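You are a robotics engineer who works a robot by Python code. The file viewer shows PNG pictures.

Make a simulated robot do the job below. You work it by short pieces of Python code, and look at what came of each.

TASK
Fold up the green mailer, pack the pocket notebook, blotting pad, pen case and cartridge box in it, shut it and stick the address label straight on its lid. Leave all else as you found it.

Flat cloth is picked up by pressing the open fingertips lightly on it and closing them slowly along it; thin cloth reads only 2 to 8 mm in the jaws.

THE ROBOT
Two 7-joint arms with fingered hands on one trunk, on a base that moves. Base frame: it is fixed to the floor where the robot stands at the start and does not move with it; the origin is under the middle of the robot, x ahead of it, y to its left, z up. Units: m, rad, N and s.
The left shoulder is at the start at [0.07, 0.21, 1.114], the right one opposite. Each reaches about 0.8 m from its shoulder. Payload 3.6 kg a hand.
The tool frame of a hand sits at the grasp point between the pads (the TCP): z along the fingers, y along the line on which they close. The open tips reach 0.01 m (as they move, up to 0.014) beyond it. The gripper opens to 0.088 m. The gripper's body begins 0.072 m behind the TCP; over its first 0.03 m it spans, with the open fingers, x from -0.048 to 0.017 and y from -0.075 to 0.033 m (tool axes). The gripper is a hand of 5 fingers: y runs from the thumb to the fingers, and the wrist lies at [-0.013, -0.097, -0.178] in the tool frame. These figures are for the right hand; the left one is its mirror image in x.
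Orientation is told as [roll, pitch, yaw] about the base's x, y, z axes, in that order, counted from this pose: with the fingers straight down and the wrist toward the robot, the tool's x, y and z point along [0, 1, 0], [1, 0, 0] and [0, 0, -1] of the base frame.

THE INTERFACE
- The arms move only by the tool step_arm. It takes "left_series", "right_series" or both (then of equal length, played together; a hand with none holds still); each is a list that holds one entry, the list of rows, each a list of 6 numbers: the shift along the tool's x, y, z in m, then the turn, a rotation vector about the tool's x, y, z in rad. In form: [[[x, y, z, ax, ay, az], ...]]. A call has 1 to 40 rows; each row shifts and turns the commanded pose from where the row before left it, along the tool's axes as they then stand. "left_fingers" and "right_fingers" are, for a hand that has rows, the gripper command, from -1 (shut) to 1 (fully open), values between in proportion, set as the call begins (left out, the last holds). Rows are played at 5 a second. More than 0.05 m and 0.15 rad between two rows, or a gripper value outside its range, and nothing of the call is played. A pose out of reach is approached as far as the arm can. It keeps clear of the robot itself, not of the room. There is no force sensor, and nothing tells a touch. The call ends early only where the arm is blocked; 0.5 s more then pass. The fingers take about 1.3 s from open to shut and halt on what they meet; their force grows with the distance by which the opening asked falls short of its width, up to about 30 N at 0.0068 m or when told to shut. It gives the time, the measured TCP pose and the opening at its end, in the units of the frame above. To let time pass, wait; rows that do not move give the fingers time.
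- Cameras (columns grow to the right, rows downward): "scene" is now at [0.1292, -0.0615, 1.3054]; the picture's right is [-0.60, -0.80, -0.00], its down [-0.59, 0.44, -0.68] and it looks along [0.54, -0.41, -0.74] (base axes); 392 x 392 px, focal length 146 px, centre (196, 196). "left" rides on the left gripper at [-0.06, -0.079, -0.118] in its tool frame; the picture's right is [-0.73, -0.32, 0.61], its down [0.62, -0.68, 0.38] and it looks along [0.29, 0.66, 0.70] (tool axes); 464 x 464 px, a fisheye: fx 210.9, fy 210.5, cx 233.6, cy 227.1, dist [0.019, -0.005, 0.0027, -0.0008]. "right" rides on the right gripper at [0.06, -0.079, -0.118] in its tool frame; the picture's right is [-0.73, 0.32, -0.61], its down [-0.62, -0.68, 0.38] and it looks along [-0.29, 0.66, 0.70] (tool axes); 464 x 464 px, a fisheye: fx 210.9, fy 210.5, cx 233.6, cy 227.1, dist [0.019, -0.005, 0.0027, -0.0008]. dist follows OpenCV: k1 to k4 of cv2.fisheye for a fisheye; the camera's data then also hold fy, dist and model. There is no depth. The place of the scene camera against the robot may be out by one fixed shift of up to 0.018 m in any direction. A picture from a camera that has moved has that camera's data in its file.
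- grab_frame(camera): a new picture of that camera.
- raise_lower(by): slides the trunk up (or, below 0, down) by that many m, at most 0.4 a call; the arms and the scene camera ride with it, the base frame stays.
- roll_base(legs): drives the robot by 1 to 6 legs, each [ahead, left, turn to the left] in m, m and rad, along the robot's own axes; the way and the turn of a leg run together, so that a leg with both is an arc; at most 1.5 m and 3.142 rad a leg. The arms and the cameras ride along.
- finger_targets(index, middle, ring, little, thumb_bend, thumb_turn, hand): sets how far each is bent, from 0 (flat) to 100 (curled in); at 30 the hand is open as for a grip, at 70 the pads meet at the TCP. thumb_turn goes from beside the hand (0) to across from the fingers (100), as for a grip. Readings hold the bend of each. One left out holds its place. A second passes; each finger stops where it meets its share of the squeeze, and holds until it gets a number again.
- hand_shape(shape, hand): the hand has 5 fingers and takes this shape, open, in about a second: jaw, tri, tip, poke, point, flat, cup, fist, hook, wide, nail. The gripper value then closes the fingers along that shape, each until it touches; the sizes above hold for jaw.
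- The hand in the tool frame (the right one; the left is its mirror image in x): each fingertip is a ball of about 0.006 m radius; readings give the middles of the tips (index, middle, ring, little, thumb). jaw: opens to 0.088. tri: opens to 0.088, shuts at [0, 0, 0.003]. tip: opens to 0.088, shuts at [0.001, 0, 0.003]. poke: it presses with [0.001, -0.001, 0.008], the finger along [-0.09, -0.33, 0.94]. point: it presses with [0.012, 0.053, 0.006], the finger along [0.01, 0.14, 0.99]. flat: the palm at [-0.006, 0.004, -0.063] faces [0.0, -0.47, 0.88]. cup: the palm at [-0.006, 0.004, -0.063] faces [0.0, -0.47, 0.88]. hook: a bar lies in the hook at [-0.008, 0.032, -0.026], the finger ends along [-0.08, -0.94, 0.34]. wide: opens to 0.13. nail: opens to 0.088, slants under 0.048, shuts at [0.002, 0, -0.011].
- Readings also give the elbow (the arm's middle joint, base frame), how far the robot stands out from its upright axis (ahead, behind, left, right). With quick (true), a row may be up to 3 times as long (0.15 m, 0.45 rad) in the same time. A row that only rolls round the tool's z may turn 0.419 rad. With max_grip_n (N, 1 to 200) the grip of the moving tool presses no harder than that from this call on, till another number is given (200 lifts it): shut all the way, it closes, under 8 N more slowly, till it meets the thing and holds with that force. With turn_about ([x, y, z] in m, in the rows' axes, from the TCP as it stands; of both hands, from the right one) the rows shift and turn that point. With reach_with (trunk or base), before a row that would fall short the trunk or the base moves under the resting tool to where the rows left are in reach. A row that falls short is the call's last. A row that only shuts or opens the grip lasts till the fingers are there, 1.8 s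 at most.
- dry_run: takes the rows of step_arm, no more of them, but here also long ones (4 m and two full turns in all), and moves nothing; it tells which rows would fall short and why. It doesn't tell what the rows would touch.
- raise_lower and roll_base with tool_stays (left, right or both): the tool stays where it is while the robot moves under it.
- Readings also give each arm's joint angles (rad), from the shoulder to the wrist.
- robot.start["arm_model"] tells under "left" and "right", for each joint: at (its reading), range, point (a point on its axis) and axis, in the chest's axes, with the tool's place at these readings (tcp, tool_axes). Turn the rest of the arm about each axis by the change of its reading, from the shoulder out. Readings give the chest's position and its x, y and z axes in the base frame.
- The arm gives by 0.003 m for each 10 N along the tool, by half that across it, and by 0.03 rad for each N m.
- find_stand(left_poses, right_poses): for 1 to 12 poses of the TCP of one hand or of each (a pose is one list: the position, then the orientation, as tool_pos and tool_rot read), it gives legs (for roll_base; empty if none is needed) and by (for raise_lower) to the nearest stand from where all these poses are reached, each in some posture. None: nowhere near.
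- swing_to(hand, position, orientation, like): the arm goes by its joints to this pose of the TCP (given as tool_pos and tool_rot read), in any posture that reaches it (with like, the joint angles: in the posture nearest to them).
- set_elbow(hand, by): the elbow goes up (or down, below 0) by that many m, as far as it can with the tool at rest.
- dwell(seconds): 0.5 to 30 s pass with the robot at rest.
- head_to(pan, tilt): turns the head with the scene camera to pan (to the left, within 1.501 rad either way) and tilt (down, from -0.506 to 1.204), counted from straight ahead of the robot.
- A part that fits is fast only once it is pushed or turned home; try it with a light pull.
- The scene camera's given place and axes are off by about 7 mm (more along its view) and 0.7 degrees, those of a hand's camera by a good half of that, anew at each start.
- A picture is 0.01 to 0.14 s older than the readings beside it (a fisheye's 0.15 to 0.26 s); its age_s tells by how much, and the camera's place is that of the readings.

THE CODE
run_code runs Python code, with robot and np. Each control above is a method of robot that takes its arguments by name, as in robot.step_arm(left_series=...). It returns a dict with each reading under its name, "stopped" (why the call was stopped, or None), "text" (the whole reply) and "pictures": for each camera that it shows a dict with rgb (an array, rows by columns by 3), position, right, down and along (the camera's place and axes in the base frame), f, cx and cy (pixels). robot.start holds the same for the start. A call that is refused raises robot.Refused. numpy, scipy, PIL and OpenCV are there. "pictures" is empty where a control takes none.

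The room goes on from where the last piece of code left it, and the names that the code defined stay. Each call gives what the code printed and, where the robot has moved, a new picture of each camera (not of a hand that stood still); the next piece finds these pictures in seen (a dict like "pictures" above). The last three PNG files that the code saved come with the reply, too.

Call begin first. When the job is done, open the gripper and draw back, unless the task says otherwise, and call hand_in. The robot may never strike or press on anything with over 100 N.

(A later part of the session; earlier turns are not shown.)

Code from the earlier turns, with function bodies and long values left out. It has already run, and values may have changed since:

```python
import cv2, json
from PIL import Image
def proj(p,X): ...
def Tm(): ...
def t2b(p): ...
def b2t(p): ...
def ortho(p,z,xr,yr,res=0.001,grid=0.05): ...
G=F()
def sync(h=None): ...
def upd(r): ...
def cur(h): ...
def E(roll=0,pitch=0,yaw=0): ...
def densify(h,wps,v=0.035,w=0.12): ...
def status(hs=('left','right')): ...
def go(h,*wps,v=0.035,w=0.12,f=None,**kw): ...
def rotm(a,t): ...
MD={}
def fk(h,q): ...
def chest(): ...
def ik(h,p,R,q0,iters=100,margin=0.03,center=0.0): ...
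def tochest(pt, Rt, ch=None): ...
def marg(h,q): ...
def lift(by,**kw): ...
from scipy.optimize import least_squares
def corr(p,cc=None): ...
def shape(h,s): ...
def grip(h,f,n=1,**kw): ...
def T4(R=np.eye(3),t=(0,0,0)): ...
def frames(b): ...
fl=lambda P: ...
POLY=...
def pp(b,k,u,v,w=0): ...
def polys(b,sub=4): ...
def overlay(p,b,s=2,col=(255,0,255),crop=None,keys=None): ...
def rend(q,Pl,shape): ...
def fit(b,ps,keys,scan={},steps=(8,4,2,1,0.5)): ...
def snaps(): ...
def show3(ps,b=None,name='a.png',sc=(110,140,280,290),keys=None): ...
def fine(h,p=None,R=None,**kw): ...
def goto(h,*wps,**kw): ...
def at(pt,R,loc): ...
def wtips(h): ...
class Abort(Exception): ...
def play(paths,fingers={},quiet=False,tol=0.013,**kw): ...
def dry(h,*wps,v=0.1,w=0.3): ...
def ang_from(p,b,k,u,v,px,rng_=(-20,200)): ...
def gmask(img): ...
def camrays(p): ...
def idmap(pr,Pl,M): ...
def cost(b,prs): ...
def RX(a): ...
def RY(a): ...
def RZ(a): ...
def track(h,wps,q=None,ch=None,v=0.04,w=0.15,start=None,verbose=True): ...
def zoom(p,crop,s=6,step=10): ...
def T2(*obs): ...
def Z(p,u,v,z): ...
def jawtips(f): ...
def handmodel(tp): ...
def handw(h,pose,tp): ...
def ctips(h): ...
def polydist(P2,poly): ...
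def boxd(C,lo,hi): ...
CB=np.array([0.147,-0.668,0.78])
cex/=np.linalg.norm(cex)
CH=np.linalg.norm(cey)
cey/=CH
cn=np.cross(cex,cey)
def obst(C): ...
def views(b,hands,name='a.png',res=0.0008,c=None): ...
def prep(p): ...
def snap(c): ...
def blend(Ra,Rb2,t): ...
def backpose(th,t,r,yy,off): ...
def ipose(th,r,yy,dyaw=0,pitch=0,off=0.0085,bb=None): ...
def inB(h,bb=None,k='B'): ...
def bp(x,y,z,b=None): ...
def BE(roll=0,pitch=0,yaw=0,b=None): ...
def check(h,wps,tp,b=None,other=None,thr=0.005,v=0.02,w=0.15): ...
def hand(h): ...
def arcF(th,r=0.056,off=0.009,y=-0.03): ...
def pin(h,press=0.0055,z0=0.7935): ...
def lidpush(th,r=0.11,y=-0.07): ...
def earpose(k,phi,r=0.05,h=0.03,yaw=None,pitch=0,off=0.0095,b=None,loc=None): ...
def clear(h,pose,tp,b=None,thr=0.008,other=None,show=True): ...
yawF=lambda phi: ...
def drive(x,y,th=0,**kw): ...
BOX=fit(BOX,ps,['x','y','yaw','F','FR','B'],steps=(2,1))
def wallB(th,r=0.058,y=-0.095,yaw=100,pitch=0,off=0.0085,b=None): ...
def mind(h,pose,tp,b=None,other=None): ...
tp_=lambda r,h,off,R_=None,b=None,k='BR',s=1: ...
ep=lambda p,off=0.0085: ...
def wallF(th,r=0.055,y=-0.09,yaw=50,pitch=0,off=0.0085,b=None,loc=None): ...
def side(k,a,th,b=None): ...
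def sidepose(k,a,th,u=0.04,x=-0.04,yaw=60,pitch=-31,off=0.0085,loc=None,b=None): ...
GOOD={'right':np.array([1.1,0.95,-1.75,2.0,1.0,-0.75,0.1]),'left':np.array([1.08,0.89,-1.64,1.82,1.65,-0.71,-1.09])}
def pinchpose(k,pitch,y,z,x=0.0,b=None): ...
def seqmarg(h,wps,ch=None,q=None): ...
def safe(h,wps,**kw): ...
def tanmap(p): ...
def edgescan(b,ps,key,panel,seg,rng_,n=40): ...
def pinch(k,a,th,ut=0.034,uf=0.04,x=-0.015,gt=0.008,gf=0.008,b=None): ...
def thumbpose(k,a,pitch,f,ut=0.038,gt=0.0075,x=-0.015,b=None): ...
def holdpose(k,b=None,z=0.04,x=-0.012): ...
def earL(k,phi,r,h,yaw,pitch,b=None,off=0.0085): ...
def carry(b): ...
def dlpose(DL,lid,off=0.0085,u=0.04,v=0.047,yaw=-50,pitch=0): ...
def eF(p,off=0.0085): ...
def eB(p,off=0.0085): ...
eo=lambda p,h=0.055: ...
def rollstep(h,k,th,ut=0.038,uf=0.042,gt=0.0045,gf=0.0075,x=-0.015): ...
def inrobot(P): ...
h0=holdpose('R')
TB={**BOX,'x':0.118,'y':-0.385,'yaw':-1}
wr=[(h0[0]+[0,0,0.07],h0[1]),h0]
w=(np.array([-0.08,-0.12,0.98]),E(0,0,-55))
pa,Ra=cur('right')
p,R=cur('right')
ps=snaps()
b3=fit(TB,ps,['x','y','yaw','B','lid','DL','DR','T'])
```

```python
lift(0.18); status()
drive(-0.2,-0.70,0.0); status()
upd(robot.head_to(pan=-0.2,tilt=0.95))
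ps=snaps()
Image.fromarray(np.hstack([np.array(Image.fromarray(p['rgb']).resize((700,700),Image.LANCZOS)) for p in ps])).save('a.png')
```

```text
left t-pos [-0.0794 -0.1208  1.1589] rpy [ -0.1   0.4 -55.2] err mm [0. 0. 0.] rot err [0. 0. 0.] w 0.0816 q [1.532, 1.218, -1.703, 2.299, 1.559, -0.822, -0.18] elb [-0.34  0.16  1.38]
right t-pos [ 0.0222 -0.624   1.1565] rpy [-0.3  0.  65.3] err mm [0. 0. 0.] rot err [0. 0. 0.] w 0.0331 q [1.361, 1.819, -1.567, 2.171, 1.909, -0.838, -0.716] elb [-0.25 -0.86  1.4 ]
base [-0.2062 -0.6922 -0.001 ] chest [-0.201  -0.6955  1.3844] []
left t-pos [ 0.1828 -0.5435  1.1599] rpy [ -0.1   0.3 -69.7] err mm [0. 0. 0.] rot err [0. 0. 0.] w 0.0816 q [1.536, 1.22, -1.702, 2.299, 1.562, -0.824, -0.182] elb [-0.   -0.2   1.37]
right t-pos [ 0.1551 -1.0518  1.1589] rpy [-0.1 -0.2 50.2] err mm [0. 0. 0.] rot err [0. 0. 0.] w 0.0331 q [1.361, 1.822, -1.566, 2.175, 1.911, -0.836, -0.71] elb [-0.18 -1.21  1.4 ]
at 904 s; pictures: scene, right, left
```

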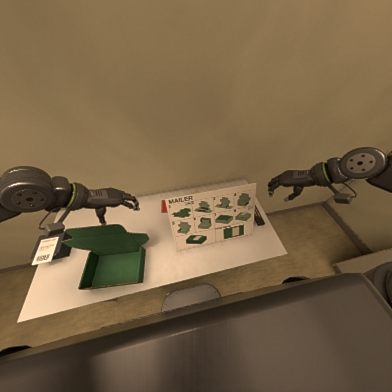

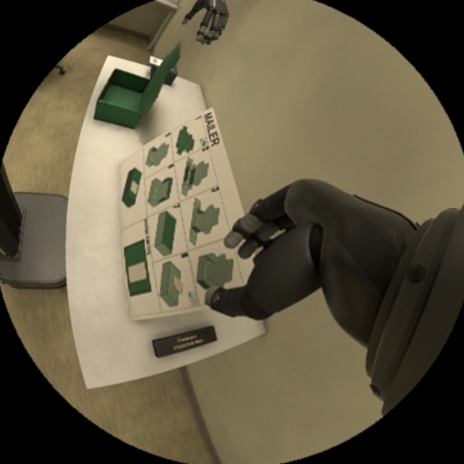

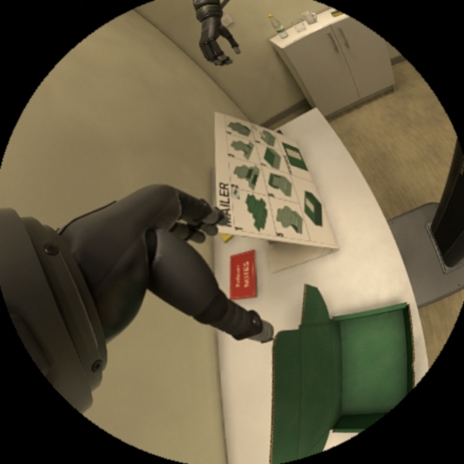

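```python
wl=(np.array([0.40,-0.60,1.12]),E(0,10,-80)); wr=(np.array([0.385,-1.06,1.13]),E(0,10,72))
safe('left',[wl]); safe('right',[wr]); check('left',[wl],jawtips(1),BOX,thr=0.04); check('right',[wr],jawtips(1),BOX,thr=0.04)
sync(); play({'left':densify('left',[wl],0.02),'right':densify('right',[wr],0.02)},{'left':1,'right':1})
upd(robot.dwell(seconds=0.6)); ps=snaps(); pA=ps
Image.fromarray(np.hstack([np.array(Image.fromarray(p['rgb']).resize((928,928),Image.LANCZOS)) for p in ps[1:]])).save('a.png')
Image.fromarray(np.vstack([np.array(ortho(corr(p),0.793,(0.15,0.56),(-1.25,-0.55),0.0006,0.05)) for p in ps[1:]])).save('o.png')
```

```text
left margins [0.28]
right margins [0.1]
left check: clear
right check: clear
left t-pos [ 0.4011 -0.5996  1.1208] rpy [ -0.1  10.  -80.4] err mm [1.1 0.4 0.8] rot err [ 0.   0.1 -0.4] w 0.0816 q [1.463, 0.454, -1.616, 1.122, 1.868, -1.105, -0.831] elb [ 0.15 -0.38  1.35]
right t-pos [ 0.3833 -1.0616  1.1289] rpy [ 0.2 10.  72.1] err mm [-1.7 -1.6 -1.1] rot err [0.1 0.2 0. ] w 0.0821 q [1.4, 0.901, -1.47, 1.002, 1.944, -1.311, -1.234] elb [ 0.08 -1.13  1.35]
at 910 s; pictures: scene, right, left, a.png, o.png
```

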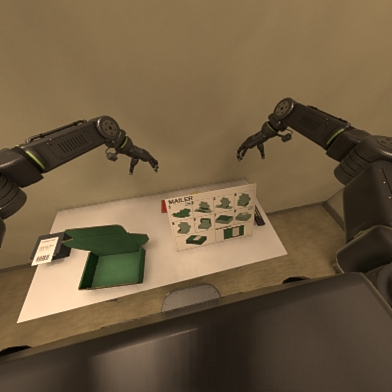

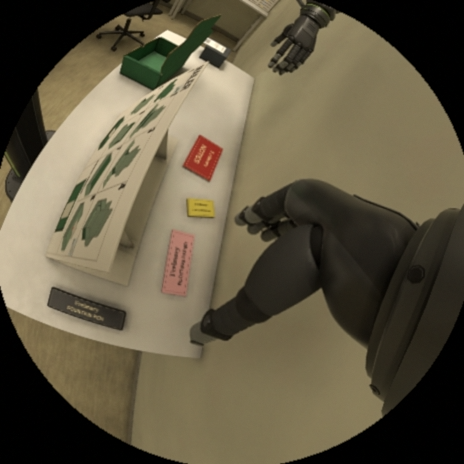

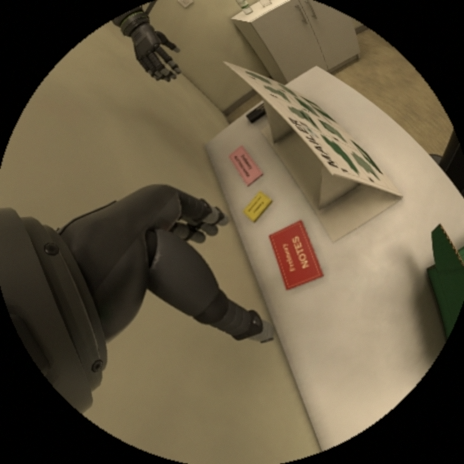

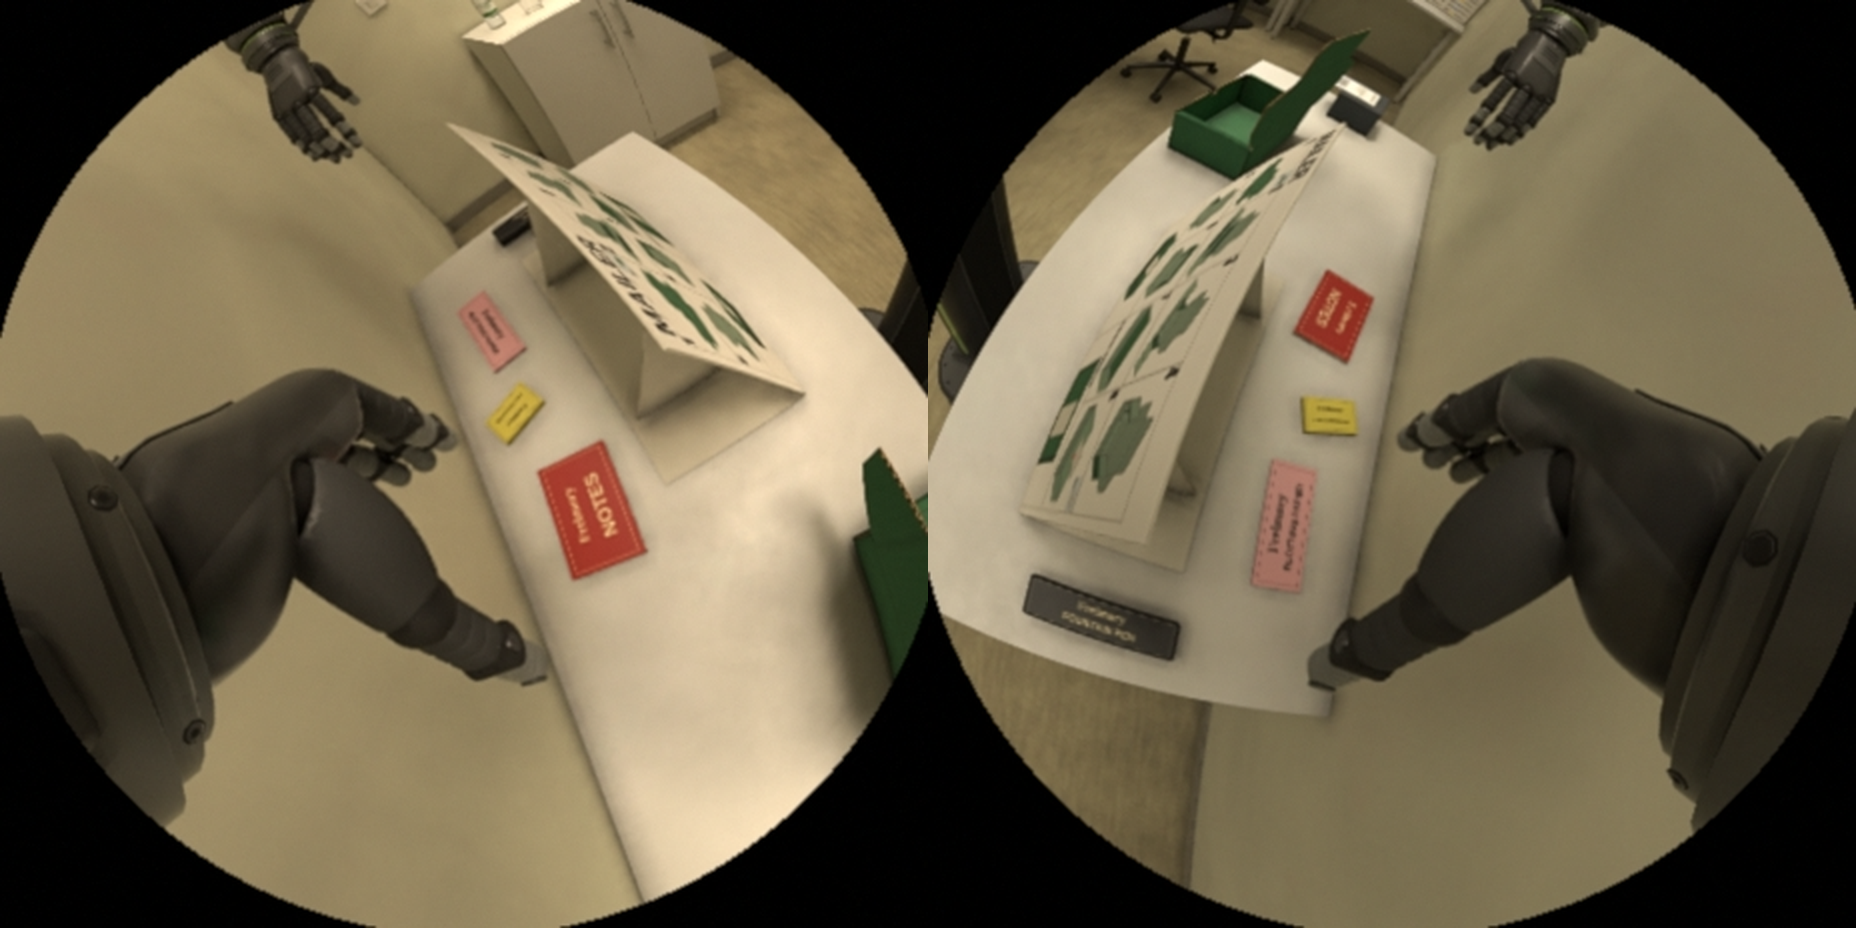

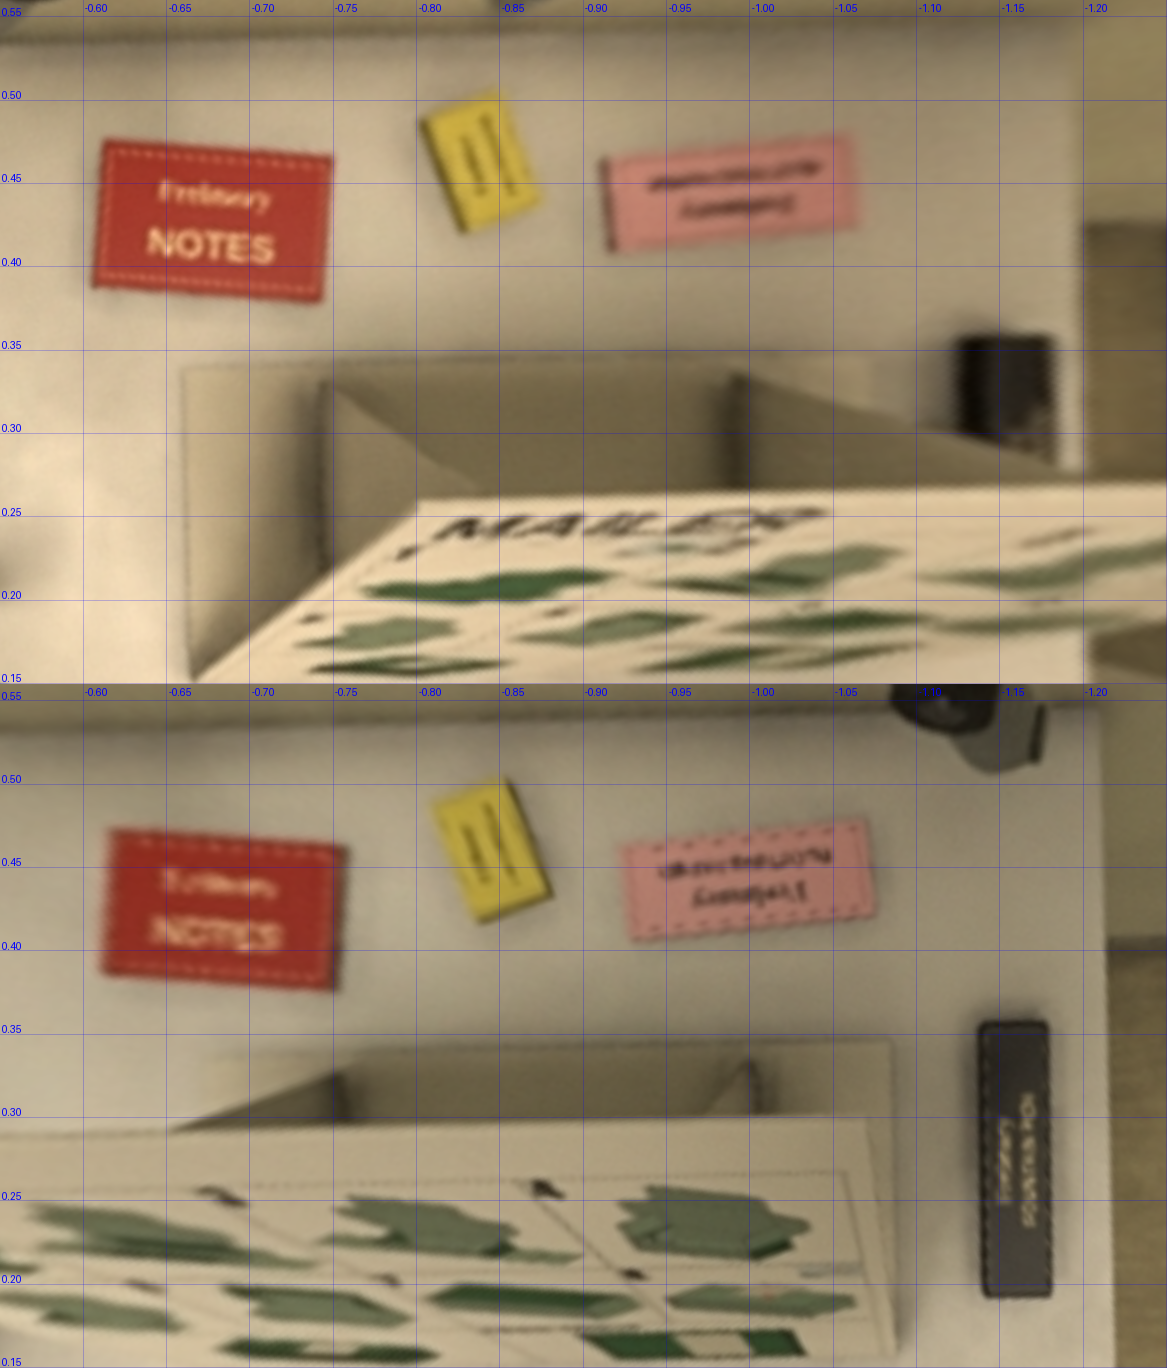

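```python
from scipy.optimize import minimize
def cmask(p,kind):
    a=p['rgb'].astype(np.float32); R_,G_,B_=a[...,0],a[...,1],a[...,2]; s=R_+G_+B_+10
    if kind=='red': m=((R_-G_)/s-0.06)/0.30
    if kind=='pink': m=((R_-G_)/s-0.05)/0.11
    if kind=='yellow': m=((G_-B_)/s-0.09)/0.18
    if kind=='black': m=(125-a.mean(2))/65
    return np.clip(m,0,1)
def boxcorners(v):
    x,y,yaw,L,W,H=v[:6]; z0=v[6] if len(v)>6 else 0.78
    c=np.array([[sx*L/2,sy*W/2,z] for z in (0,H) for sx,sy in((1,1),(1,-1),(-1,-1),(-1,1))]); return c@RZ(yaw).T+[x,y,z0]
def boxsil(q,v,roi,S=4):
    C=boxcorners(v); P=[C[a]+(C[b_]-C[a])*t for a,b_ in[(0,1),(1,2),(2,3),(3,0),(4,5),(5,6),(6,7),(7,4)] for t in np.linspace(0,1,6)]
    uv=(proj(q,t2b(np.array(P)))-roi[:2]+0.5)*S-0.5; m=np.zeros(((roi[3]-roi[1])*S,(roi[2]-roi[0])*S),np.uint8)
    cv2.fillConvexPoly(m,cv2.convexHull(np.round(uv*16).astype(np.int32)),255,cv2.LINE_AA,4)
    return cv2.GaussianBlur(cv2.resize(m,None,fx=1/S,fy=1/S,interpolation=cv2.INTER_AREA).astype(np.float32)/255,(0,0),0.8)
def fitbox(ps_,kind,v0,free=(0,1,2,3,4,5)):
    D=[]
    for p in ps_:
        q=corr(p); uv=proj(q,t2b(boxcorners(v0))); roi=np.clip(np.r_[uv.min(0)-7,uv.max(0)+8].astype(int),0,p['rgb'].shape[0]); m=cmask(p,kind)[roi[1]:roi[3],roi[0]:roi[2]]
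        fill=np.zeros(m.shape,np.uint8); cs=cv2.findContours((m>0.5).astype(np.uint8),cv2.RETR_EXTERNAL,cv2.CHAIN_APPROX_SIMPLE)[0]; cv2.fillConvexPoly(fill,cv2.convexHull(max(cs,key=cv2.contourArea)),1)
        D.append((q,roi,np.maximum(m,cv2.erode(fill,np.ones((3,3))))))
    sc=np.array([.002,.002,1,.002,.002,.002])[list(free)]
    def mk(x): v=np.array(v0,float); v[list(free)]+=x*sc; return v
    r_=least_squares(lambda x:np.concatenate([(boxsil(q,mk(x),roi)-m).ravel() for q,roi,m in D]),np.ones(len(free))*1e-3,jac=lambda x:np.array([(np.concatenate([(boxsil(q,mk(x+0.3*e),roi)-boxsil(q,mk(x-0.3*e),roi)).ravel() for q,roi,m in D]))/0.6 for e in np.eye(len(free))]).T)
    v=mk(r_.x); print(kind,v.round(4),'cost %.1f'%r_.cost); return v
def showbox(p,v,s=6,pad=14):
    q=corr(p); C=boxcorners(v); uv=proj(q,t2b(C)); roi=np.clip(np.r_[uv.min(0)-pad,uv.max(0)+pad].astype(int),0,464)
    im=cv2.resize(p['rgb'][roi[1]:roi[3],roi[0]:roi[2]],None,fx=s,fy=s,interpolation=cv2.INTER_CUBIC)
    for a,b_ in[(4,5),(5,6),(6,7),(7,4),(0,4),(1,5),(2,6),(3,7)]:
        u=(proj(q,t2b(C[a]+(C[b_]-C[a])*np.linspace(0,1,6)[:,None]))-roi[:2]+0.5)*s-0.5; cv2.polylines(im,[np.round(u*16).astype(np.int32)],False,(0,255,255),1,cv2.LINE_AA,4)
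    return im
def tile(ims):
    H=max(i.shape[0] for i in ims); return np.hstack([np.pad(i,((0,H-i.shape[0]),(0,4),(0,0))) for i in ims])
IT_={}
IT_['note']=fitbox(pA[1:],'red',[0.427,-0.68,86,0.14,0.089,0.009])
IT_['cart']=fitbox(pA[1:],'yellow',[0.462,-0.842,20,0.075,0.045,0.011])
IT_['pad']=fitbox(pA[1:],'pink',[0.443,-0.997,96,0.148,0.058,0.007])
IT_['pen']=fitbox(pA[2:],'black',[0.275,-1.159,0,0.165,0.042,0.02],free=(0,1,2,3,4))
Image.fromarray(tile([showbox(p,IT_[k],4) for k in('note','cart','pad') for p in pA[1:]])).save('z.png')
```

```text
red [ 0.427  -0.68   86.0008  0.14    0.089   0.009 ] cost 67.4
yellow [ 0.462 -0.842 20.001  0.075  0.045  0.011] cost 19.4
pink [ 0.4454 -0.9971 95.7337  0.1464  0.0542  0.0055] cost 7.4
black [ 0.2783 -1.1566  1.8415  0.1669  0.0449  0.02  ] cost 88.7
at 910 s; pictures: z.png
```

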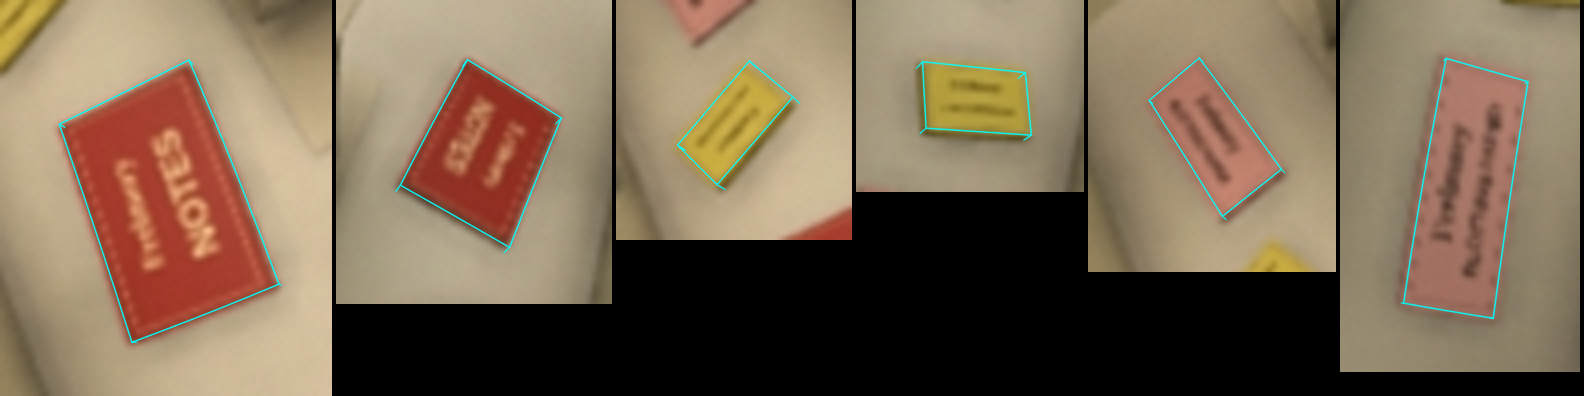

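```python
import inspect, time
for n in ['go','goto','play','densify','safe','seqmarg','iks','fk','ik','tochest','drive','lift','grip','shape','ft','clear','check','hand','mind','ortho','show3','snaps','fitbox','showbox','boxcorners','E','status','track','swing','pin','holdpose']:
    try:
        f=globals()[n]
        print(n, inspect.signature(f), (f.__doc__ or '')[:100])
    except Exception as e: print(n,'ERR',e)
status()
print(BOX)
print(IT_)
```

```text
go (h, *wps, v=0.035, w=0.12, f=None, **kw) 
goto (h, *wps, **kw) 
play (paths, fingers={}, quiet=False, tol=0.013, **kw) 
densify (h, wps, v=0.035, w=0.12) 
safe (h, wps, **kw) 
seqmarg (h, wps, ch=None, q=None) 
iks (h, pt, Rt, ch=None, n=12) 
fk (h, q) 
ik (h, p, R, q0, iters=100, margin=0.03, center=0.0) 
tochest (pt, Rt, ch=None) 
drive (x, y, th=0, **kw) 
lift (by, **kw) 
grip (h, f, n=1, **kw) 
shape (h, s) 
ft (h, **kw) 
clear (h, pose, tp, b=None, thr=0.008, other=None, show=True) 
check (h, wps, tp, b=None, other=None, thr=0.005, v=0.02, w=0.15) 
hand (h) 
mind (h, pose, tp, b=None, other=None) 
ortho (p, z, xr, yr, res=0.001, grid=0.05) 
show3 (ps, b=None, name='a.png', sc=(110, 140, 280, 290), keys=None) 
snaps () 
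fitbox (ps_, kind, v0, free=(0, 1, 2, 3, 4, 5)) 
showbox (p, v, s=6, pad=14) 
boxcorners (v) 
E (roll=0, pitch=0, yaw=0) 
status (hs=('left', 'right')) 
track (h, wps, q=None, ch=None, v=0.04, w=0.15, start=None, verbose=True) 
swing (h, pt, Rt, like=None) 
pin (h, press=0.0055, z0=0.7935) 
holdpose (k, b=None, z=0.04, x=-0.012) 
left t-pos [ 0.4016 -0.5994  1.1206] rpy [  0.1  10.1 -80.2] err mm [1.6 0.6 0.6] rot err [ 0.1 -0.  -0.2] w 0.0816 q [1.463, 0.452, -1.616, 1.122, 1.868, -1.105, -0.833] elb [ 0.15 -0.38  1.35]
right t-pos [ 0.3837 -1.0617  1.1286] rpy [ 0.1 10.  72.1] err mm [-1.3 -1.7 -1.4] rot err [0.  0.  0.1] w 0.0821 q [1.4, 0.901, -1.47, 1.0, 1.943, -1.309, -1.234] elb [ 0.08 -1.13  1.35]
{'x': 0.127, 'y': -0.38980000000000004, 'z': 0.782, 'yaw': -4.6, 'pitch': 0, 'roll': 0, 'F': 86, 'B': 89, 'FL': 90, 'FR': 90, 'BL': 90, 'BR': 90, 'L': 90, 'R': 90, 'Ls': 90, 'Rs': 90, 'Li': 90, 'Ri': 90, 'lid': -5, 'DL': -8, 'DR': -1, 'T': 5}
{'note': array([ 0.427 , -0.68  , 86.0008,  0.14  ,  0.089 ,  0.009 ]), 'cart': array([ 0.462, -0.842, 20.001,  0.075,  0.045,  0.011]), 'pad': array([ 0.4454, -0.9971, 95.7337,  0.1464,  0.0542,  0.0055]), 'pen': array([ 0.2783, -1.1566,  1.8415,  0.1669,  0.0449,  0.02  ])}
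at 910 s; pictures: none, as the robot has not moved
```

```python
ps=snaps()
im=np.hstack([cv2.resize(p['rgb'],(640,640),interpolation=cv2.INTER_CUBIC) for p in ps])
Image.fromarray(im).save('a.png')
```

```text
at 913 s; pictures: a.png
```

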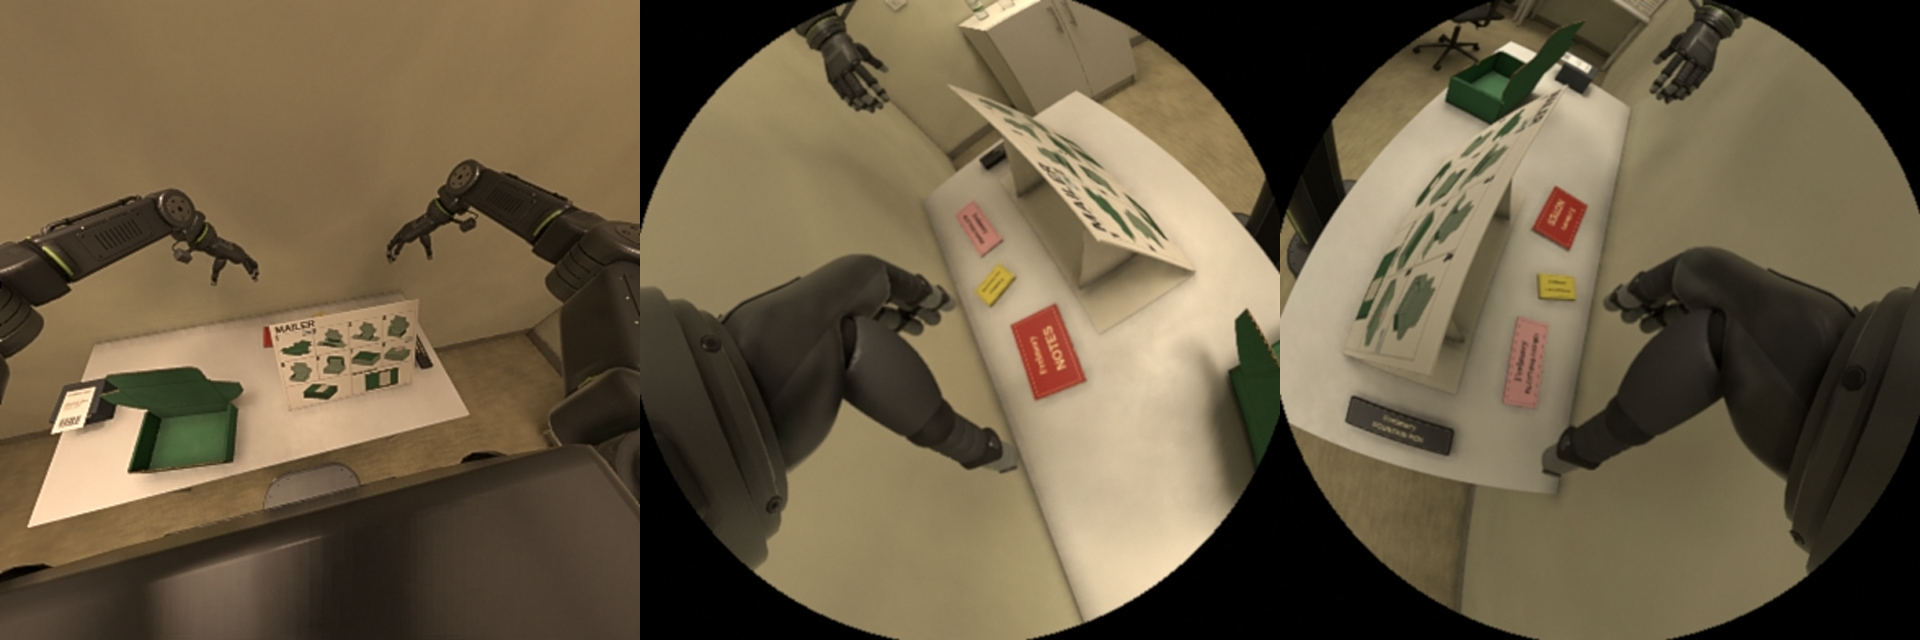

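```python
for h in ['left','right']: print(h, MD[h]['rng'].round(2).tolist(), GOOD[h])
q=np.array(G.r['left_joint angles']); t,Q,pts,axs=fk('left',q); print(pts.round(3)); print(axs.round(2)); print(G.r['left_elbow'], b2t(G.r['left_elbow']))
c,C=chest(); print(b2t(c+pts@C.T).round(3))
print(CB,CH,cex,cey,cn)
```

```text
left [[-1.15, 2.97], [-0.4, 2.57], [-2.57, 2.57], [0.03, 2.51], [-2.86, 2.86], [-1.41, 1.41], [-3.0, 3.0]] [ 1.1   0.95 -1.75  2.    1.   -0.75  0.1 ]
right [[-1.15, 2.97], [-0.4, 2.57], [-2.57, 2.57], [0.03, 2.51], [-2.86, 2.86], [-1.41, 1.41], [-3.0, 3.0]] [ 1.08  0.89 -1.64  1.82  1.4  -0.71 -0.5 ]
[[ 0.069  0.145 -0.   ]
 [ 0.069  0.213 -0.   ]
 [ 0.151  0.253 -0.009]
 [ 0.355  0.32  -0.032]
 [ 0.446  0.285 -0.045]
 [ 0.599  0.162 -0.069]
 [ 0.603  0.138 -0.118]]
[[ 0.   -1.    0.  ]
 [ 0.11  0.    0.99]
 [-0.89 -0.44  0.1 ]
 [-0.13  0.04 -0.99]
 [-0.77  0.62  0.12]
 [-0.56 -0.76  0.34]
 [-0.08  0.45  0.89]]
[0.484, -0.4653, 1.3499] [ 0.1525 -0.3778  1.3499]
[[-0.129 -0.551  1.384]
 [-0.129 -0.483  1.384]
 [-0.047 -0.442  1.375]
 [ 0.157 -0.374  1.351]
 [ 0.247 -0.409  1.338]
 [ 0.401 -0.532  1.313]
 [ 0.405 -0.556  1.264]]
[ 0.147 -0.668  0.78 ] 0.3080211031731429 [ 0.022  -0.9998  0.    ] [0.487  0.013  0.8733] [-0.8731 -0.0192  0.4871]
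at 913 s; pictures: none, as the robot has not moved
```

```python
def armsph(h,q,ch=None):
    t,Q,pts,axs=fk(h,q)
    if ch is None: c,C=chest(); Wp=b2t(c+pts@C.T)
    else: Wp=np.array(ch[:3])+pts@rotm([0,0,1],ch[3]).T
    S=[];N=[]
    for t in np.linspace(0,1,9): S.append(np.r_[Wp[1]*(1-t)+Wp[3]*t,0.065]); N.append('upper')
    for t in np.linspace(0,1,14): S.append(np.r_[Wp[3]*(1-t)+Wp[5]*t,0.058*(1-t)+0.042*t]); N.append('fore')
    for t in (0.5,1): S.append(np.r_[Wp[5]*(1-t)+Wp[6]*t,0.04]); N.append('wr')
    return np.array(S),N,Wp
def armclear(h,q=None,ch=None,b=None):
    q=np.array(G.r[h+'_joint angles']) if q is None else q
    S,N,Wp=armsph(h,q,ch); C=S[:,:3]; o=obst(C); b=b or BOX; M=frames(b); dd=[]
    for k in ('lid','T','DL','DR','F','B','L','R'):
        Lc=(C-M[k][:3,3])@M[k][:3,:3]; dd.append(np.hypot(polydist(Lc[:,:2],POLY[k]),Lc[:,2])-0.0015)
    o['box']=np.min(dd,0)
    return {k:int(round(1000*(o[k]-S[:,3]).min())) for k in ('card','box','wall','table','disp')}
def swivel(h,pt,Rt,ch,n=10):
    # family of postures on the good branch
    p,R=tochest(pt,Rt,ch); q,ok=ik(h,p,R,GOOD[h],center=0.1,iters=150)
    if not ok: return []
    out=[q]
    for sg in (1,-1):
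        qq=q.copy(); prev=None
        for i in range(n):
            t,Q,pts,axs=fk(h,qq); J=np.vstack([np.cross(axs,t-pts).T,axs.T]); nv=np.linalg.svd(J)[2][-1]
            if prev is None: nv*=sg*np.sign(nv[2])
            elif nv@prev<0: nv=-nv
            prev=nv; q2,ok=ik(h,p,R,qq+0.2*nv,iters=30)
            if not ok or marg(h,q2)<0.05: break
            qq=q2; out=out+[qq] if sg==1 else [qq]+out
    return out
pt=np.array([0.427,-0.675,0.787]); Rt=E(0,0,-4)
res=[]
for bx in (-0.2,-0.12,-0.05):
  for by in (-0.5,-0.6,-0.7,-0.8):
    for bz in (1.2,1.3,1.38):
      ch=(bx,by,bz,0)
      fam=swivel('left',pt,Rt,ch)
      if not fam: continue
      sc=[(min(armclear('left',q,ch).values()),marg('left',q),q) for q in fam]
      sc=[s for s in sc if s[1]>0.12]
      if sc:
        bb=max(sc,key=lambda s:s[0]); res.append((bb[0],round(bb[1],2),ch,bb[2].round(2),armclear('left',bb[2],ch),[s[0] for s in sc]))
res.sort(key=lambda s:-s[0])
for s in res[:12]: print(s)
```

```text
(26, np.float64(0.34), (-0.05, -0.6, 1.2, 0), array([ 1.44, -0.04, -2.22,  1.52,  0.69, -1.07,  2.  ]), {'card': 26, 'box': 32, 'wall': 141, 'table': 101, 'disp': 340}, [21, 24, 26, 14, -4, -23, -42])
(25, np.float64(0.33), (-0.05, -0.7, 1.2, 0), array([ 1.45,  0.27, -2.23,  1.76,  0.52, -1.06,  1.99]), {'card': 25, 'box': 34, 'wall': 141, 'table': 101, 'disp': 345}, [24, 25, 16, -3, -21, -42, -57])
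(23, np.float64(0.37), (-0.05, -0.6, 1.3, 0), array([ 1.04, -0.03, -2.04,  1.17,  0.41, -1.01,  1.81]), {'card': 23, 'box': 26, 'wall': 141, 'table': 101, 'disp': 333}, [18, 21, 22, 23, 6, -15, -36, -58, -57, -56, -55, -53, -41, -34, -29])
(23, np.float64(0.42), (-0.05, -0.7, 1.3, 0), array([ 1.06,  0.28, -2.03,  1.44,  0.28, -0.99,  1.82]), {'card': 23, 'box': 30, 'wall': 141, 'table': 101, 'disp': 342}, [18, 20, 22, 23, 9, -15, -38, -57, -54, -54, -51, -42, -39, -35, -34, -28, -16, -14])
(22, np.float64(0.34), (-0.05, -0.8, 1.2, 0), array([ 1.44,  0.6 , -2.23,  1.89,  0.37, -0.98,  1.87]), {'card': 22, 'box': 30, 'wall': 141, 'table': 101, 'disp': 350}, [21, 22, 10, -9, -30, -53, -65, -55, -54, -55, -50, -50, -50, -49, -46, -38, -21, -12])
(18, np.float64(0.33), (-0.12, -0.7, 1.2, 0), array([ 1.47,  0.21, -2.23,  1.49,  0.66, -0.87,  1.83]), {'card': 18, 'box': 19, 'wall': 141, 'table': 101, 'disp': 362}, [15, 18, 5, -16, -39, -63, -57, -57, -53, -49, -54, -47, -52, -45, -48, -35, -21, -11])
(17, np.float64(0.41), (-0.05, -0.8, 1.3, 0), array([ 1.14,  0.52, -2.15,  1.58,  0.19, -0.86,  1.9 ]), {'card': 17, 'box': 39, 'wall': 141, 'table': 101, 'disp': 383}, [15, 16, 17, 17, 5, -12, -30, -47, -55, -45, -36, -23, -24, -26, -26, -19, -13, -19, -25])
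(16, np.float64(0.21), (-0.12, -0.6, 1.2, 0), array([ 1.5 , -0.15, -2.36,  1.22,  0.91, -0.81,  1.87]), {'card': 16, 'box': 22, 'wall': 141, 'table': 101, 'disp': 370}, [16, 12, -1, -21, -42, -59, -64, -56, -55, -54, -48, -52, -48, -50, -45])
(14, np.float64(0.55), (-0.05, -0.7, 1.38, 0), array([ 0.87,  0.15, -2.01,  1.05,  0.17, -0.79,  1.84]), {'card': 14, 'box': 31, 'wall': 141, 'table': 101, 'disp': 392}, [9, 12, 13, 14, 14, 3, -10, -22, -31, -31, -23, -12, 0, -2, -6, -11, -15])
(12, np.float64(0.38), (-0.12, -0.7, 1.3, 0), array([ 1.18,  0.13, -2.19,  1.13,  0.5 , -0.74,  1.8 ]), {'card': 12, 'box': 21, 'wall': 141, 'table': 101, 'disp': 391}, [10, 12, 5, -10, -25, -40, -53, -45, -36, -26, -18, -18, -19, -18, -12, -12])
(12, np.float64(0.21), (-0.12, -0.8, 1.2, 0), array([ 1.55,  0.44, -2.35,  1.62,  0.54, -0.74,  1.87]), {'card': 12, 'box': 29, 'wall': 141, 'table': 101, 'disp': 398}, [12, 11, -7, -24, -42, -53, -55, -49, -50, -44, -53, -47, -46, -48, -35, -21, -12, -21])
(12, np.float64(0.22), (-0.05, -0.6, 1.38, 0), array([ 0.77, -0.18, -1.94,  0.66,  0.25, -0.76,  1.71]), {'card': 12, 'box': 13, 'wall': 141, 'table': 101, 'disp': 385}, [9, 11, 11, 12, 5, -3, -10, -16, -19, -20, -17, -11])
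at 913 s; pictures: none, as the robot has not moved
```

```python
TIPTAB={}
for sh in ['wide','tri','jaw']:
    shape('left',sh); TIPTAB[sh]=[]
    for f in [1,0.75,0.5,0.25,0,-0.25,-0.5]:
        grip('left',f,n=3)
        tp=ctips('left'); TIPTAB[sh].append((f,G.r['left_opening'] if 'left_opening' in G.r else None,tp))
        print(sh,f,[v for k,v in G.r.items() if k.startswith('left') and ('open' in k or 'width' in k)],(tp*1000).round(0).astype(int).tolist())
print([k for k in G.r.keys()])
```

```text
wide 1 [0.13] [[5, 70, -13], [-9, 71, -11], [-22, 71, -15], [-39, 66, -32], [1, -71, -13]]
wide 0.75 [0.1134] [[5, 62, -6], [-8, 64, -5], [-23, 63, -8], [-37, 61, -26], [-1, -63, -7]]
wide 0.5 [0.0967] [[6, 54, 0], [-9, 54, 2], [-23, 55, -2], [-36, 53, -20], [0, -53, -1]]
wide 0.25 [0.0809] [[5, 48, 2], [-9, 45, 4], [-23, 48, 0], [-36, 47, -15], [0, -47, 2]]
wide 0 [0.0624] [[5, 38, 3], [-10, 39, 3], [-24, 39, 0], [-36, 40, -12], [0, -38, 2]]
wide -0.25 [0.0478] [[5, 30, 3], [-9, 30, 3], [-23, 31, 0], [-34, 30, -9], [0, -31, 3]]
wide -0.5 [0.0313] [[5, 22, 3], [-9, 22, 4], [-23, 23, 0], [-36, 24, -10], [0, -24, 3]]
tri 1 [0.0861] [[7, 48, 3], [-7, 49, 3], [-21, -6, -46], [-30, -7, -52], [0, -50, 0]]
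tri 0.75 [0.0787] [[7, 41, 5], [-6, 45, 4], [-21, -6, -46], [-30, -7, -52], [0, -45, 2]]
tri 0.5 [0.0516] [[7, 37, 6], [-8, 31, 2], [-21, -6, -48], [-30, -7, -54], [0, -23, 3]]
tri 0.25 [0.0554] [[7, 34, 4], [-7, 32, 3], [-21, -5, -46], [-31, -7, -51], [-1, -34, 2]]
tri 0 [0.0432] [[7, 28, 3], [-7, 26, 3], [-21, -5, -46], [-31, -7, -52], [0, -28, 1]]
tri -0.25 [0.0305] [[7, 22, 4], [-7, 22, 3], [-21, -5, -46], [-30, -7, -52], [0, -22, 3]]
tri -0.5 [0.0223] [[7, 18, 2], [-7, 17, 4], [-21, -6, -48], [-32, -7, -52], [0, -17, 2]]
jaw 1 [0.0811] [[5, 49, 2], [-9, 49, 2], [-23, 51, 0], [-36, 46, -15], [0, -50, 1]]
jaw 0.75 [0.0756] [[5, 44, 3], [-9, 45, 2], [-23, 44, 0], [-36, 44, -14], [0, -45, 1]]
jaw 0.5 [0.0651] [[5, 38, 3], [-9, 38, 3], [-24, 38, 0], [-36, 40, -11], [0, -39, 3]]
jaw 0.25 [0.0546] [[5, 33, 3], [-9, 32, 3], [-23, 34, 0], [-35, 35, -10], [0, -34, 4]]
jaw 0 [0.0437] [[6, 28, 4], [-9, 28, 3], [-24, 29, 0], [-36, 29, -9], [1, -27, 3]]
jaw -0.25 [0.0329] [[5, 22, 4], [-9, 23, 3], [-23, 23, 0], [-36, 23, -9], [0, -23, 2]]
jaw -0.5 [0.0236] [[5, 17, 3], [-10, 17, 4], [-23, 18, 0], [-36, 19, -10], [-1, -16, 2]]
['stopped', 'text', 'time_s', 'left_tool_pos', 'left_tool_rot', 'left_grip_width', 'left_shape', 'left_bend', 'left_fingertips', 'left_joint angles', 'left_elbow', 'right_tool_pos', 'right_tool_rot', 'right_grip_width', 'right_shape', 'right_bend', 'right_fingertips', 'right_joint angles', 'right_elbow', 'trunk travel left (down, up)', 'robot x, y, heading', 'stands out', 'chest position', 'chest axes', 'head pan, tilt', 'pictures', 'arm_model', "right joints allow a turn about the tool's z of", "left joints allow a turn about the tool's z of", 'right hand out of reach, approached as far as the arm can', 'left hand out of reach, approached as far as the arm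 can']
at 942 s; pictures: scene, left
```

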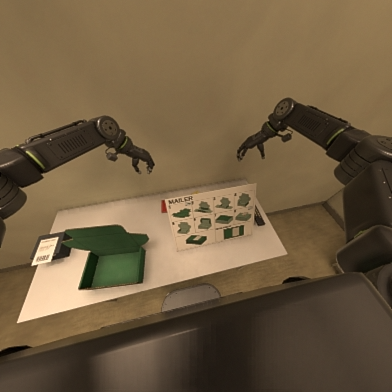

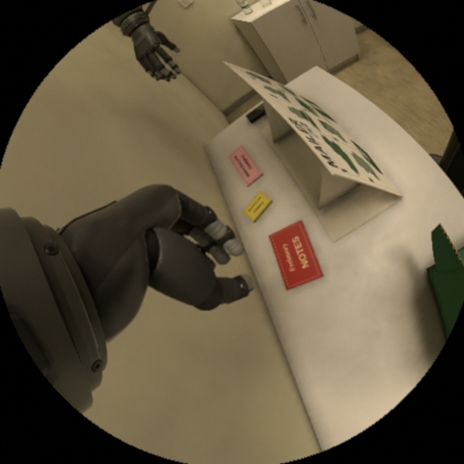

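```python
def evalst(h,wps,ch,b=None):
    q=GOOD[h].copy(); ms=[];cs=[];qs=[]
    for i,(p,R) in enumerate(wps):
        q,ok=ik(h,*tochest(p,R,ch),q,center=0.1 if i==0 else 0.03,iters=150 if i==0 else 80)
        if not ok: return None
        ms.append(round(float(marg(h,q)),2)); cs.append(armclear(h,q,ch,b)); qs.append(q)
    return ms,{k:min(c[k] for c in cs) for k in cs[0]},qs
def search(h,wps,xs,ys,zs,ths=(0,),n=8,b=None):
    res=[]
    for bx in xs:
      for by in ys:
        for bz in zs:
          for th in ths:
            ch=(bx,by,bz,th); e=evalst(h,wps,ch,b)
            if e: res.append((min(min(e[1].values())/150,min(e[0])),ch,e))
    res.sort(key=lambda s:-s[0])
    for s in res[:n]: print(round(s[0],2),s[1],s[2][0],s[2][1],s[2][2][0].round(2))
    return res
wps=[([0.427,-0.68,0.92],E(0,0,-55)),([0.427,-0.68,0.797],E(0,0,-55)),([0.43,-0.62,0.797],E(0,0,-105)),([0.43,-0.62,0.79],E(0,0,-55)),([0.43,-0.62,1.1],E(0,0,-55))]
res=search('left',wps,(-0.2,-0.13,-0.06),(-0.5,-0.6,-0.7,-0.8),(1.15,1.22,1.3,1.38))
print('cart')
wps=[([0.462,-0.842,0.92],E(0,0,-70)),([0.462,-0.842,0.79],E(0,0,-70)),([0.43,-0.62,1.1],E(0,0,-55))]
res=search('left',wps,(-0.2,-0.13,-0.06),(-0.6,-0.7,-0.8,-0.9),(1.15,1.22,1.3,1.38))
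```

```text
-0.05 (-0.06, -0.8, 1.3, 0) [0.75, 0.96, 0.34, 0.92, 0.51] {'card': 73, 'box': -7, 'wall': 36, 'table': 104, 'disp': 326} [ 1.05  0.84 -1.54  1.77  1.13 -0.65  0.03]
-0.11 (-0.06, -0.7, 1.3, 0) [0.66, 0.84, 0.45, 0.79, 0.48] {'card': 73, 'box': -17, 'wall': 36, 'table': 104, 'disp': 289} [ 1.05  0.58 -1.53  1.71  0.92 -0.76  0.29]
-0.15 (-0.06, -0.6, 1.3, 0) [0.59, 0.56, 0.48, 0.71, 0.39] {'card': 73, 'box': -22, 'wall': 36, 'table': 104, 'disp': 254} [ 1.05  0.29 -1.54  1.53  0.83 -0.83  0.42]
-0.26 (-0.06, -0.8, 1.22, 0) [0.6, 0.85, 0.33, 0.87, 0.34] {'card': 73, 'box': -39, 'wall': 36, 'table': 104, 'disp': 281} [ 1.21  0.91 -1.52  1.91  1.23 -0.79  0.08]
-0.29 (-0.06, -0.7, 1.22, 0) [0.54, 0.75, 0.44, 0.8, 0.39] {'card': 73, 'box': -43, 'wall': 36, 'table': 104, 'disp': 239} [ 1.21  0.63 -1.52  1.85  1.04 -0.88  0.35]
-0.3 (-0.06, -0.6, 1.22, 0) [0.48, 0.66, 0.49, 0.81, 0.36] {'card': 73, 'box': -45, 'wall': 36, 'table': 104, 'disp': 209} [ 1.23  0.33 -1.54  1.68  0.95 -0.94  0.49]
-0.31 (-0.06, -0.5, 1.22, 0) [0.41, 0.33, 0.35, 0.52, 0.3] {'card': 73, 'box': -46, 'wall': 36, 'table': 104, 'disp': 191} [ 1.23  0.01 -1.54  1.38  0.93 -0.95  0.52]
-0.33 (-0.13, -0.8, 1.22, 0) [0.63, 0.82, 0.12, 0.82, 0.3] {'card': 73, 'box': -50, 'wall': 36, 'table': 104, 'disp': 300} [ 1.26  0.76 -1.51  1.59  1.44 -0.79 -0.16]
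cart
-0.04 (-0.06, -0.9, 1.22, 0) [0.59, 0.77, 0.25] {'card': -6, 'box': 8, 'wall': 53, 'table': 104, 'disp': 398} [ 1.26  0.66 -1.53  1.63  1.52 -0.82 -0.33]
-0.05 (-0.06, -0.8, 1.22, 0) [0.57, 0.68, 0.3] {'card': 15, 'box': -8, 'wall': 53, 'table': 104, 'disp': 352} [ 1.26  0.39 -1.52  1.51  1.37 -0.84 -0.13]
-0.05 (-0.06, -0.9, 1.15, 0) [0.5, 0.69, 0.1] {'card': 12, 'box': -8, 'wall': 53, 'table': 104, 'disp': 364} [ 1.41  0.69 -1.51  1.7   1.6  -0.92 -0.27]
-0.06 (-0.13, -0.8, 1.15, 0) [0.45, 0.58, 0.17] {'card': -9, 'box': -1, 'wall': 53, 'table': 104, 'disp': 349} [ 1.41  0.27 -1.46  1.18  1.63 -0.96 -0.39]
-0.09 (-0.06, -0.9, 1.38, 0) [0.82, 0.27, 0.6] {'card': -14, 'box': 118, 'wall': 53, 'table': 104, 'disp': 493} [ 0.98  0.49 -1.56  1.25  1.55 -0.6  -0.65]
-0.11 (-0.06, -0.8, 1.3, 0) [0.68, 0.54, 0.46] {'card': -17, 'box': 36, 'wall': 53, 'table': 104, 'disp': 397} [ 1.11  0.34 -1.54  1.35  1.32 -0.73 -0.25]
-0.13 (-0.06, -0.7, 1.22, 0) [0.49, 0.36, 0.3] {'card': 17, 'box': -19, 'wall': 53, 'table': 104, 'disp': 331} [ 1.25  0.08 -1.51  1.25  1.3  -0.86 -0.07]
-0.15 (-0.13, -0.7, 1.15, 0) [0.34, 0.19, 0.21] {'card': -23, 'box': -5, 'wall': 53, 'table': 104, 'disp': 323} [ 1.4  -0.06 -1.43  0.86  1.57 -0.97 -0.38]
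at 942 s; pictures: none, as the robot has not moved
```

```python
def evalst2(h,wps,ch,b=None):
    fam=swivel(h,*wps[0],ch,n=6); best=None
    for q in fam:
        q0=q.copy(); ms=[];cs=[];qs=[]; okk=True
        for i,(p,R) in enumerate(wps):
            q,ok=ik(h,*tochest(p,R,ch),q,center=0.0,iters=60)
            if not ok: okk=False;break
            ms.append(round(float(marg(h,q)),2)); cs.append(armclear(h,q,ch,b)); qs.append(q)
        if not okk: continue
        c={k:min(c[k] for c in cs) for k in cs[0]}; s=min(min(c['card'],c['box'],c['disp'],2*c['wall'],c['table'])/150,min(ms))
        if best is None or s>best[0]: best=(s,ms,c,qs)
    return best
def search2(h,wps,xs,ys,zs,ths=(0,),n=8,b=None):
    res=[]
    for bx in xs:
      for by in ys:
        for bz in zs:
          for th in ths:
            ch=(bx,by,bz,th); e=evalst2(h,wps,ch,b)
            if e: res.append((e[0],ch,e))
    res.sort(key=lambda s:-s[0])
    for s in res[:n]: print(round(s[0],2),s[1],s[2][1],s[2][2],s[2][3][0].round(2),'elb',armsph(h,s[2][3][0],s[1])[2][3].round(2))
    return res
t0=time.time()
wps=[([0.427,-0.68,0.88],E(0,0,-50)),([0.427,-0.68,0.797],E(0,0,-50)),([0.43,-0.64,0.797],E(0,0,-95)),([0.43,-0.64,0.79],E(0,0,-49))]
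res=search2('left',wps,(-0.13,-0.06),(-0.7,-0.8,-0.9),(1.22,1.3,1.38),(0,0.2))
print('cart',time.time()-t0)
wps=[([0.462,-0.842,0.88],E(0,0,-70)),([0.462,-0.842,0.79],E(0,0,-70))]
res=search2('left',wps,(-0.13,-0.06),(-0.7,-0.8,-0.9),(1.15,1.22,1.3,1.38))
```

```text
0.12 (-0.06, -0.8, 1.3, 0) [0.32, 0.41, 0.12, 0.29] {'card': 61, 'box': 46, 'wall': 52, 'table': 104, 'disp': 374} [ 1.46  0.68 -2.24  1.7   0.72 -0.28  0.81] elb [ 0.26 -0.41  1.25]
0.11 (-0.06, -0.8, 1.3, 0.2) [0.35, 0.21, 0.11, 0.16] {'card': 61, 'box': 37, 'wall': 52, 'table': 104, 'disp': 384} [ 1.44  0.39 -2.21  1.51  1.18 -0.25  0.38] elb [ 0.23 -0.43  1.25]
0.08 (-0.06, -0.7, 1.3, 0) [0.65, 0.63, 0.08, 0.27] {'card': 61, 'box': 30, 'wall': 52, 'table': 104, 'disp': 324} [ 1.24  0.51 -1.92  1.63  0.75 -0.54  0.72] elb [ 0.27 -0.36  1.2 ]
0.08 (-0.06, -0.7, 1.3, 0.2) [0.3, 0.24, 0.08, 0.09] {'card': 61, 'box': 42, 'wall': 52, 'table': 104, 'disp': 373} [ 1.46  0.11 -2.26  1.43  0.91 -0.29  0.86] elb [ 0.26 -0.41  1.25]
0.07 (-0.06, -0.8, 1.22, 0) [0.5, 0.5, 0.07, 0.07] {'card': 61, 'box': 20, 'wall': 52, 'table': 104, 'disp': 329} [ 1.54  0.82 -2.07  1.88  1.05 -0.48  0.48] elb [ 0.24 -0.38  1.2 ]
0.06 (-0.06, -0.8, 1.22, 0.2) [0.25, 0.25, 0.1, 0.06] {'card': 61, 'box': 32, 'wall': 52, 'table': 104, 'disp': 376} [ 1.71  0.4  -2.31  1.69  1.31 -0.25  0.44] elb [ 0.23 -0.42  1.24]
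0.05 (-0.06, -0.7, 1.22, 0) [0.42, 0.43, 0.05, 0.1] {'card': 61, 'box': 36, 'wall': 52, 'table': 104, 'disp': 316} [ 1.6   0.49 -2.15  1.81  0.86 -0.51  0.92] elb [ 0.29 -0.36  1.21]
0.04 (-0.06, -0.7, 1.22, 0.2) [0.31, 0.3, 0.07, 0.04] {'card': 61, 'box': 39, 'wall': 52, 'table': 104, 'disp': 347} [ 1.68  0.15 -2.26  1.61  1.08 -0.34  0.83] elb [ 0.26 -0.39  1.24]
cart 18.186737298965454
0.19 (-0.06, -0.8, 1.15, 0) [0.36, 0.31] {'card': 29, 'box': 44, 'wall': 53, 'table': 104, 'disp': 435} [ 1.8   0.26 -2.21  1.54  2.01 -0.38 -0.22] elb [ 0.31 -0.53  1.2 ]
0.16 (-0.06, -0.8, 1.22, 0) [0.33, 0.38] {'card': 24, 'box': 64, 'wall': 53, 'table': 104, 'disp': 446} [ 1.65  0.22 -2.24  1.44  1.94 -0.3  -0.24] elb [ 0.31 -0.54  1.22]
0.12 (-0.06, -0.7, 1.22, 0) [0.34, 0.28] {'card': 18, 'box': 34, 'wall': 53, 'table': 104, 'disp': 427} [ 1.59 -0.06 -2.2   1.18  1.98 -0.36 -0.17] elb [ 0.31 -0.53  1.21]
0.09 (-0.06, -0.9, 1.15, 0) [0.32, 0.32] {'card': 13, 'box': 64, 'wall': 53, 'table': 104, 'disp': 451} [ 1.83  0.53 -2.24  1.66  2.12 -0.42 -0.5 ] elb [ 0.28 -0.55  1.2 ]
0.08 (-0.06, -0.7, 1.15, 0) [0.38, 0.32] {'card': 30, 'box': 12, 'wall': 53, 'table': 104, 'disp': 406} [ 1.75 -0.02 -2.17  1.29  2.04 -0.42 -0.13] elb [ 0.31 -0.52  1.19]
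0.08 (-0.06, -0.9, 1.22, 0) [0.31, 0.4] {'card': 12, 'box': 83, 'wall': 53, 'table': 104, 'disp': 467} [ 1.67  0.49 -2.26  1.56  2.09 -0.33 -0.56] elb [ 0.29 -0.56  1.23]
0.02 (-0.06, -0.8, 1.3, 0) [0.32, 0.5] {'card': 3, 'box': 78, 'wall': 53, 'table': 104, 'disp': 469} [ 1.44  0.16 -2.25  1.24  2.02 -0.25 -0.44] elb [ 0.31 -0.56  1.24]
0.01 (-0.06, -0.9, 1.3, 0) [0.33, 0.56] {'card': 2, 'box': 97, 'wall': 53, 'table': 104, 'disp': 494} [ 1.45  0.43 -2.24  1.38  2.19 -0.27 -0.77] elb [ 0.29 -0.58  1.25]
at 942 s; pictures: none, as the robot has not moved
```

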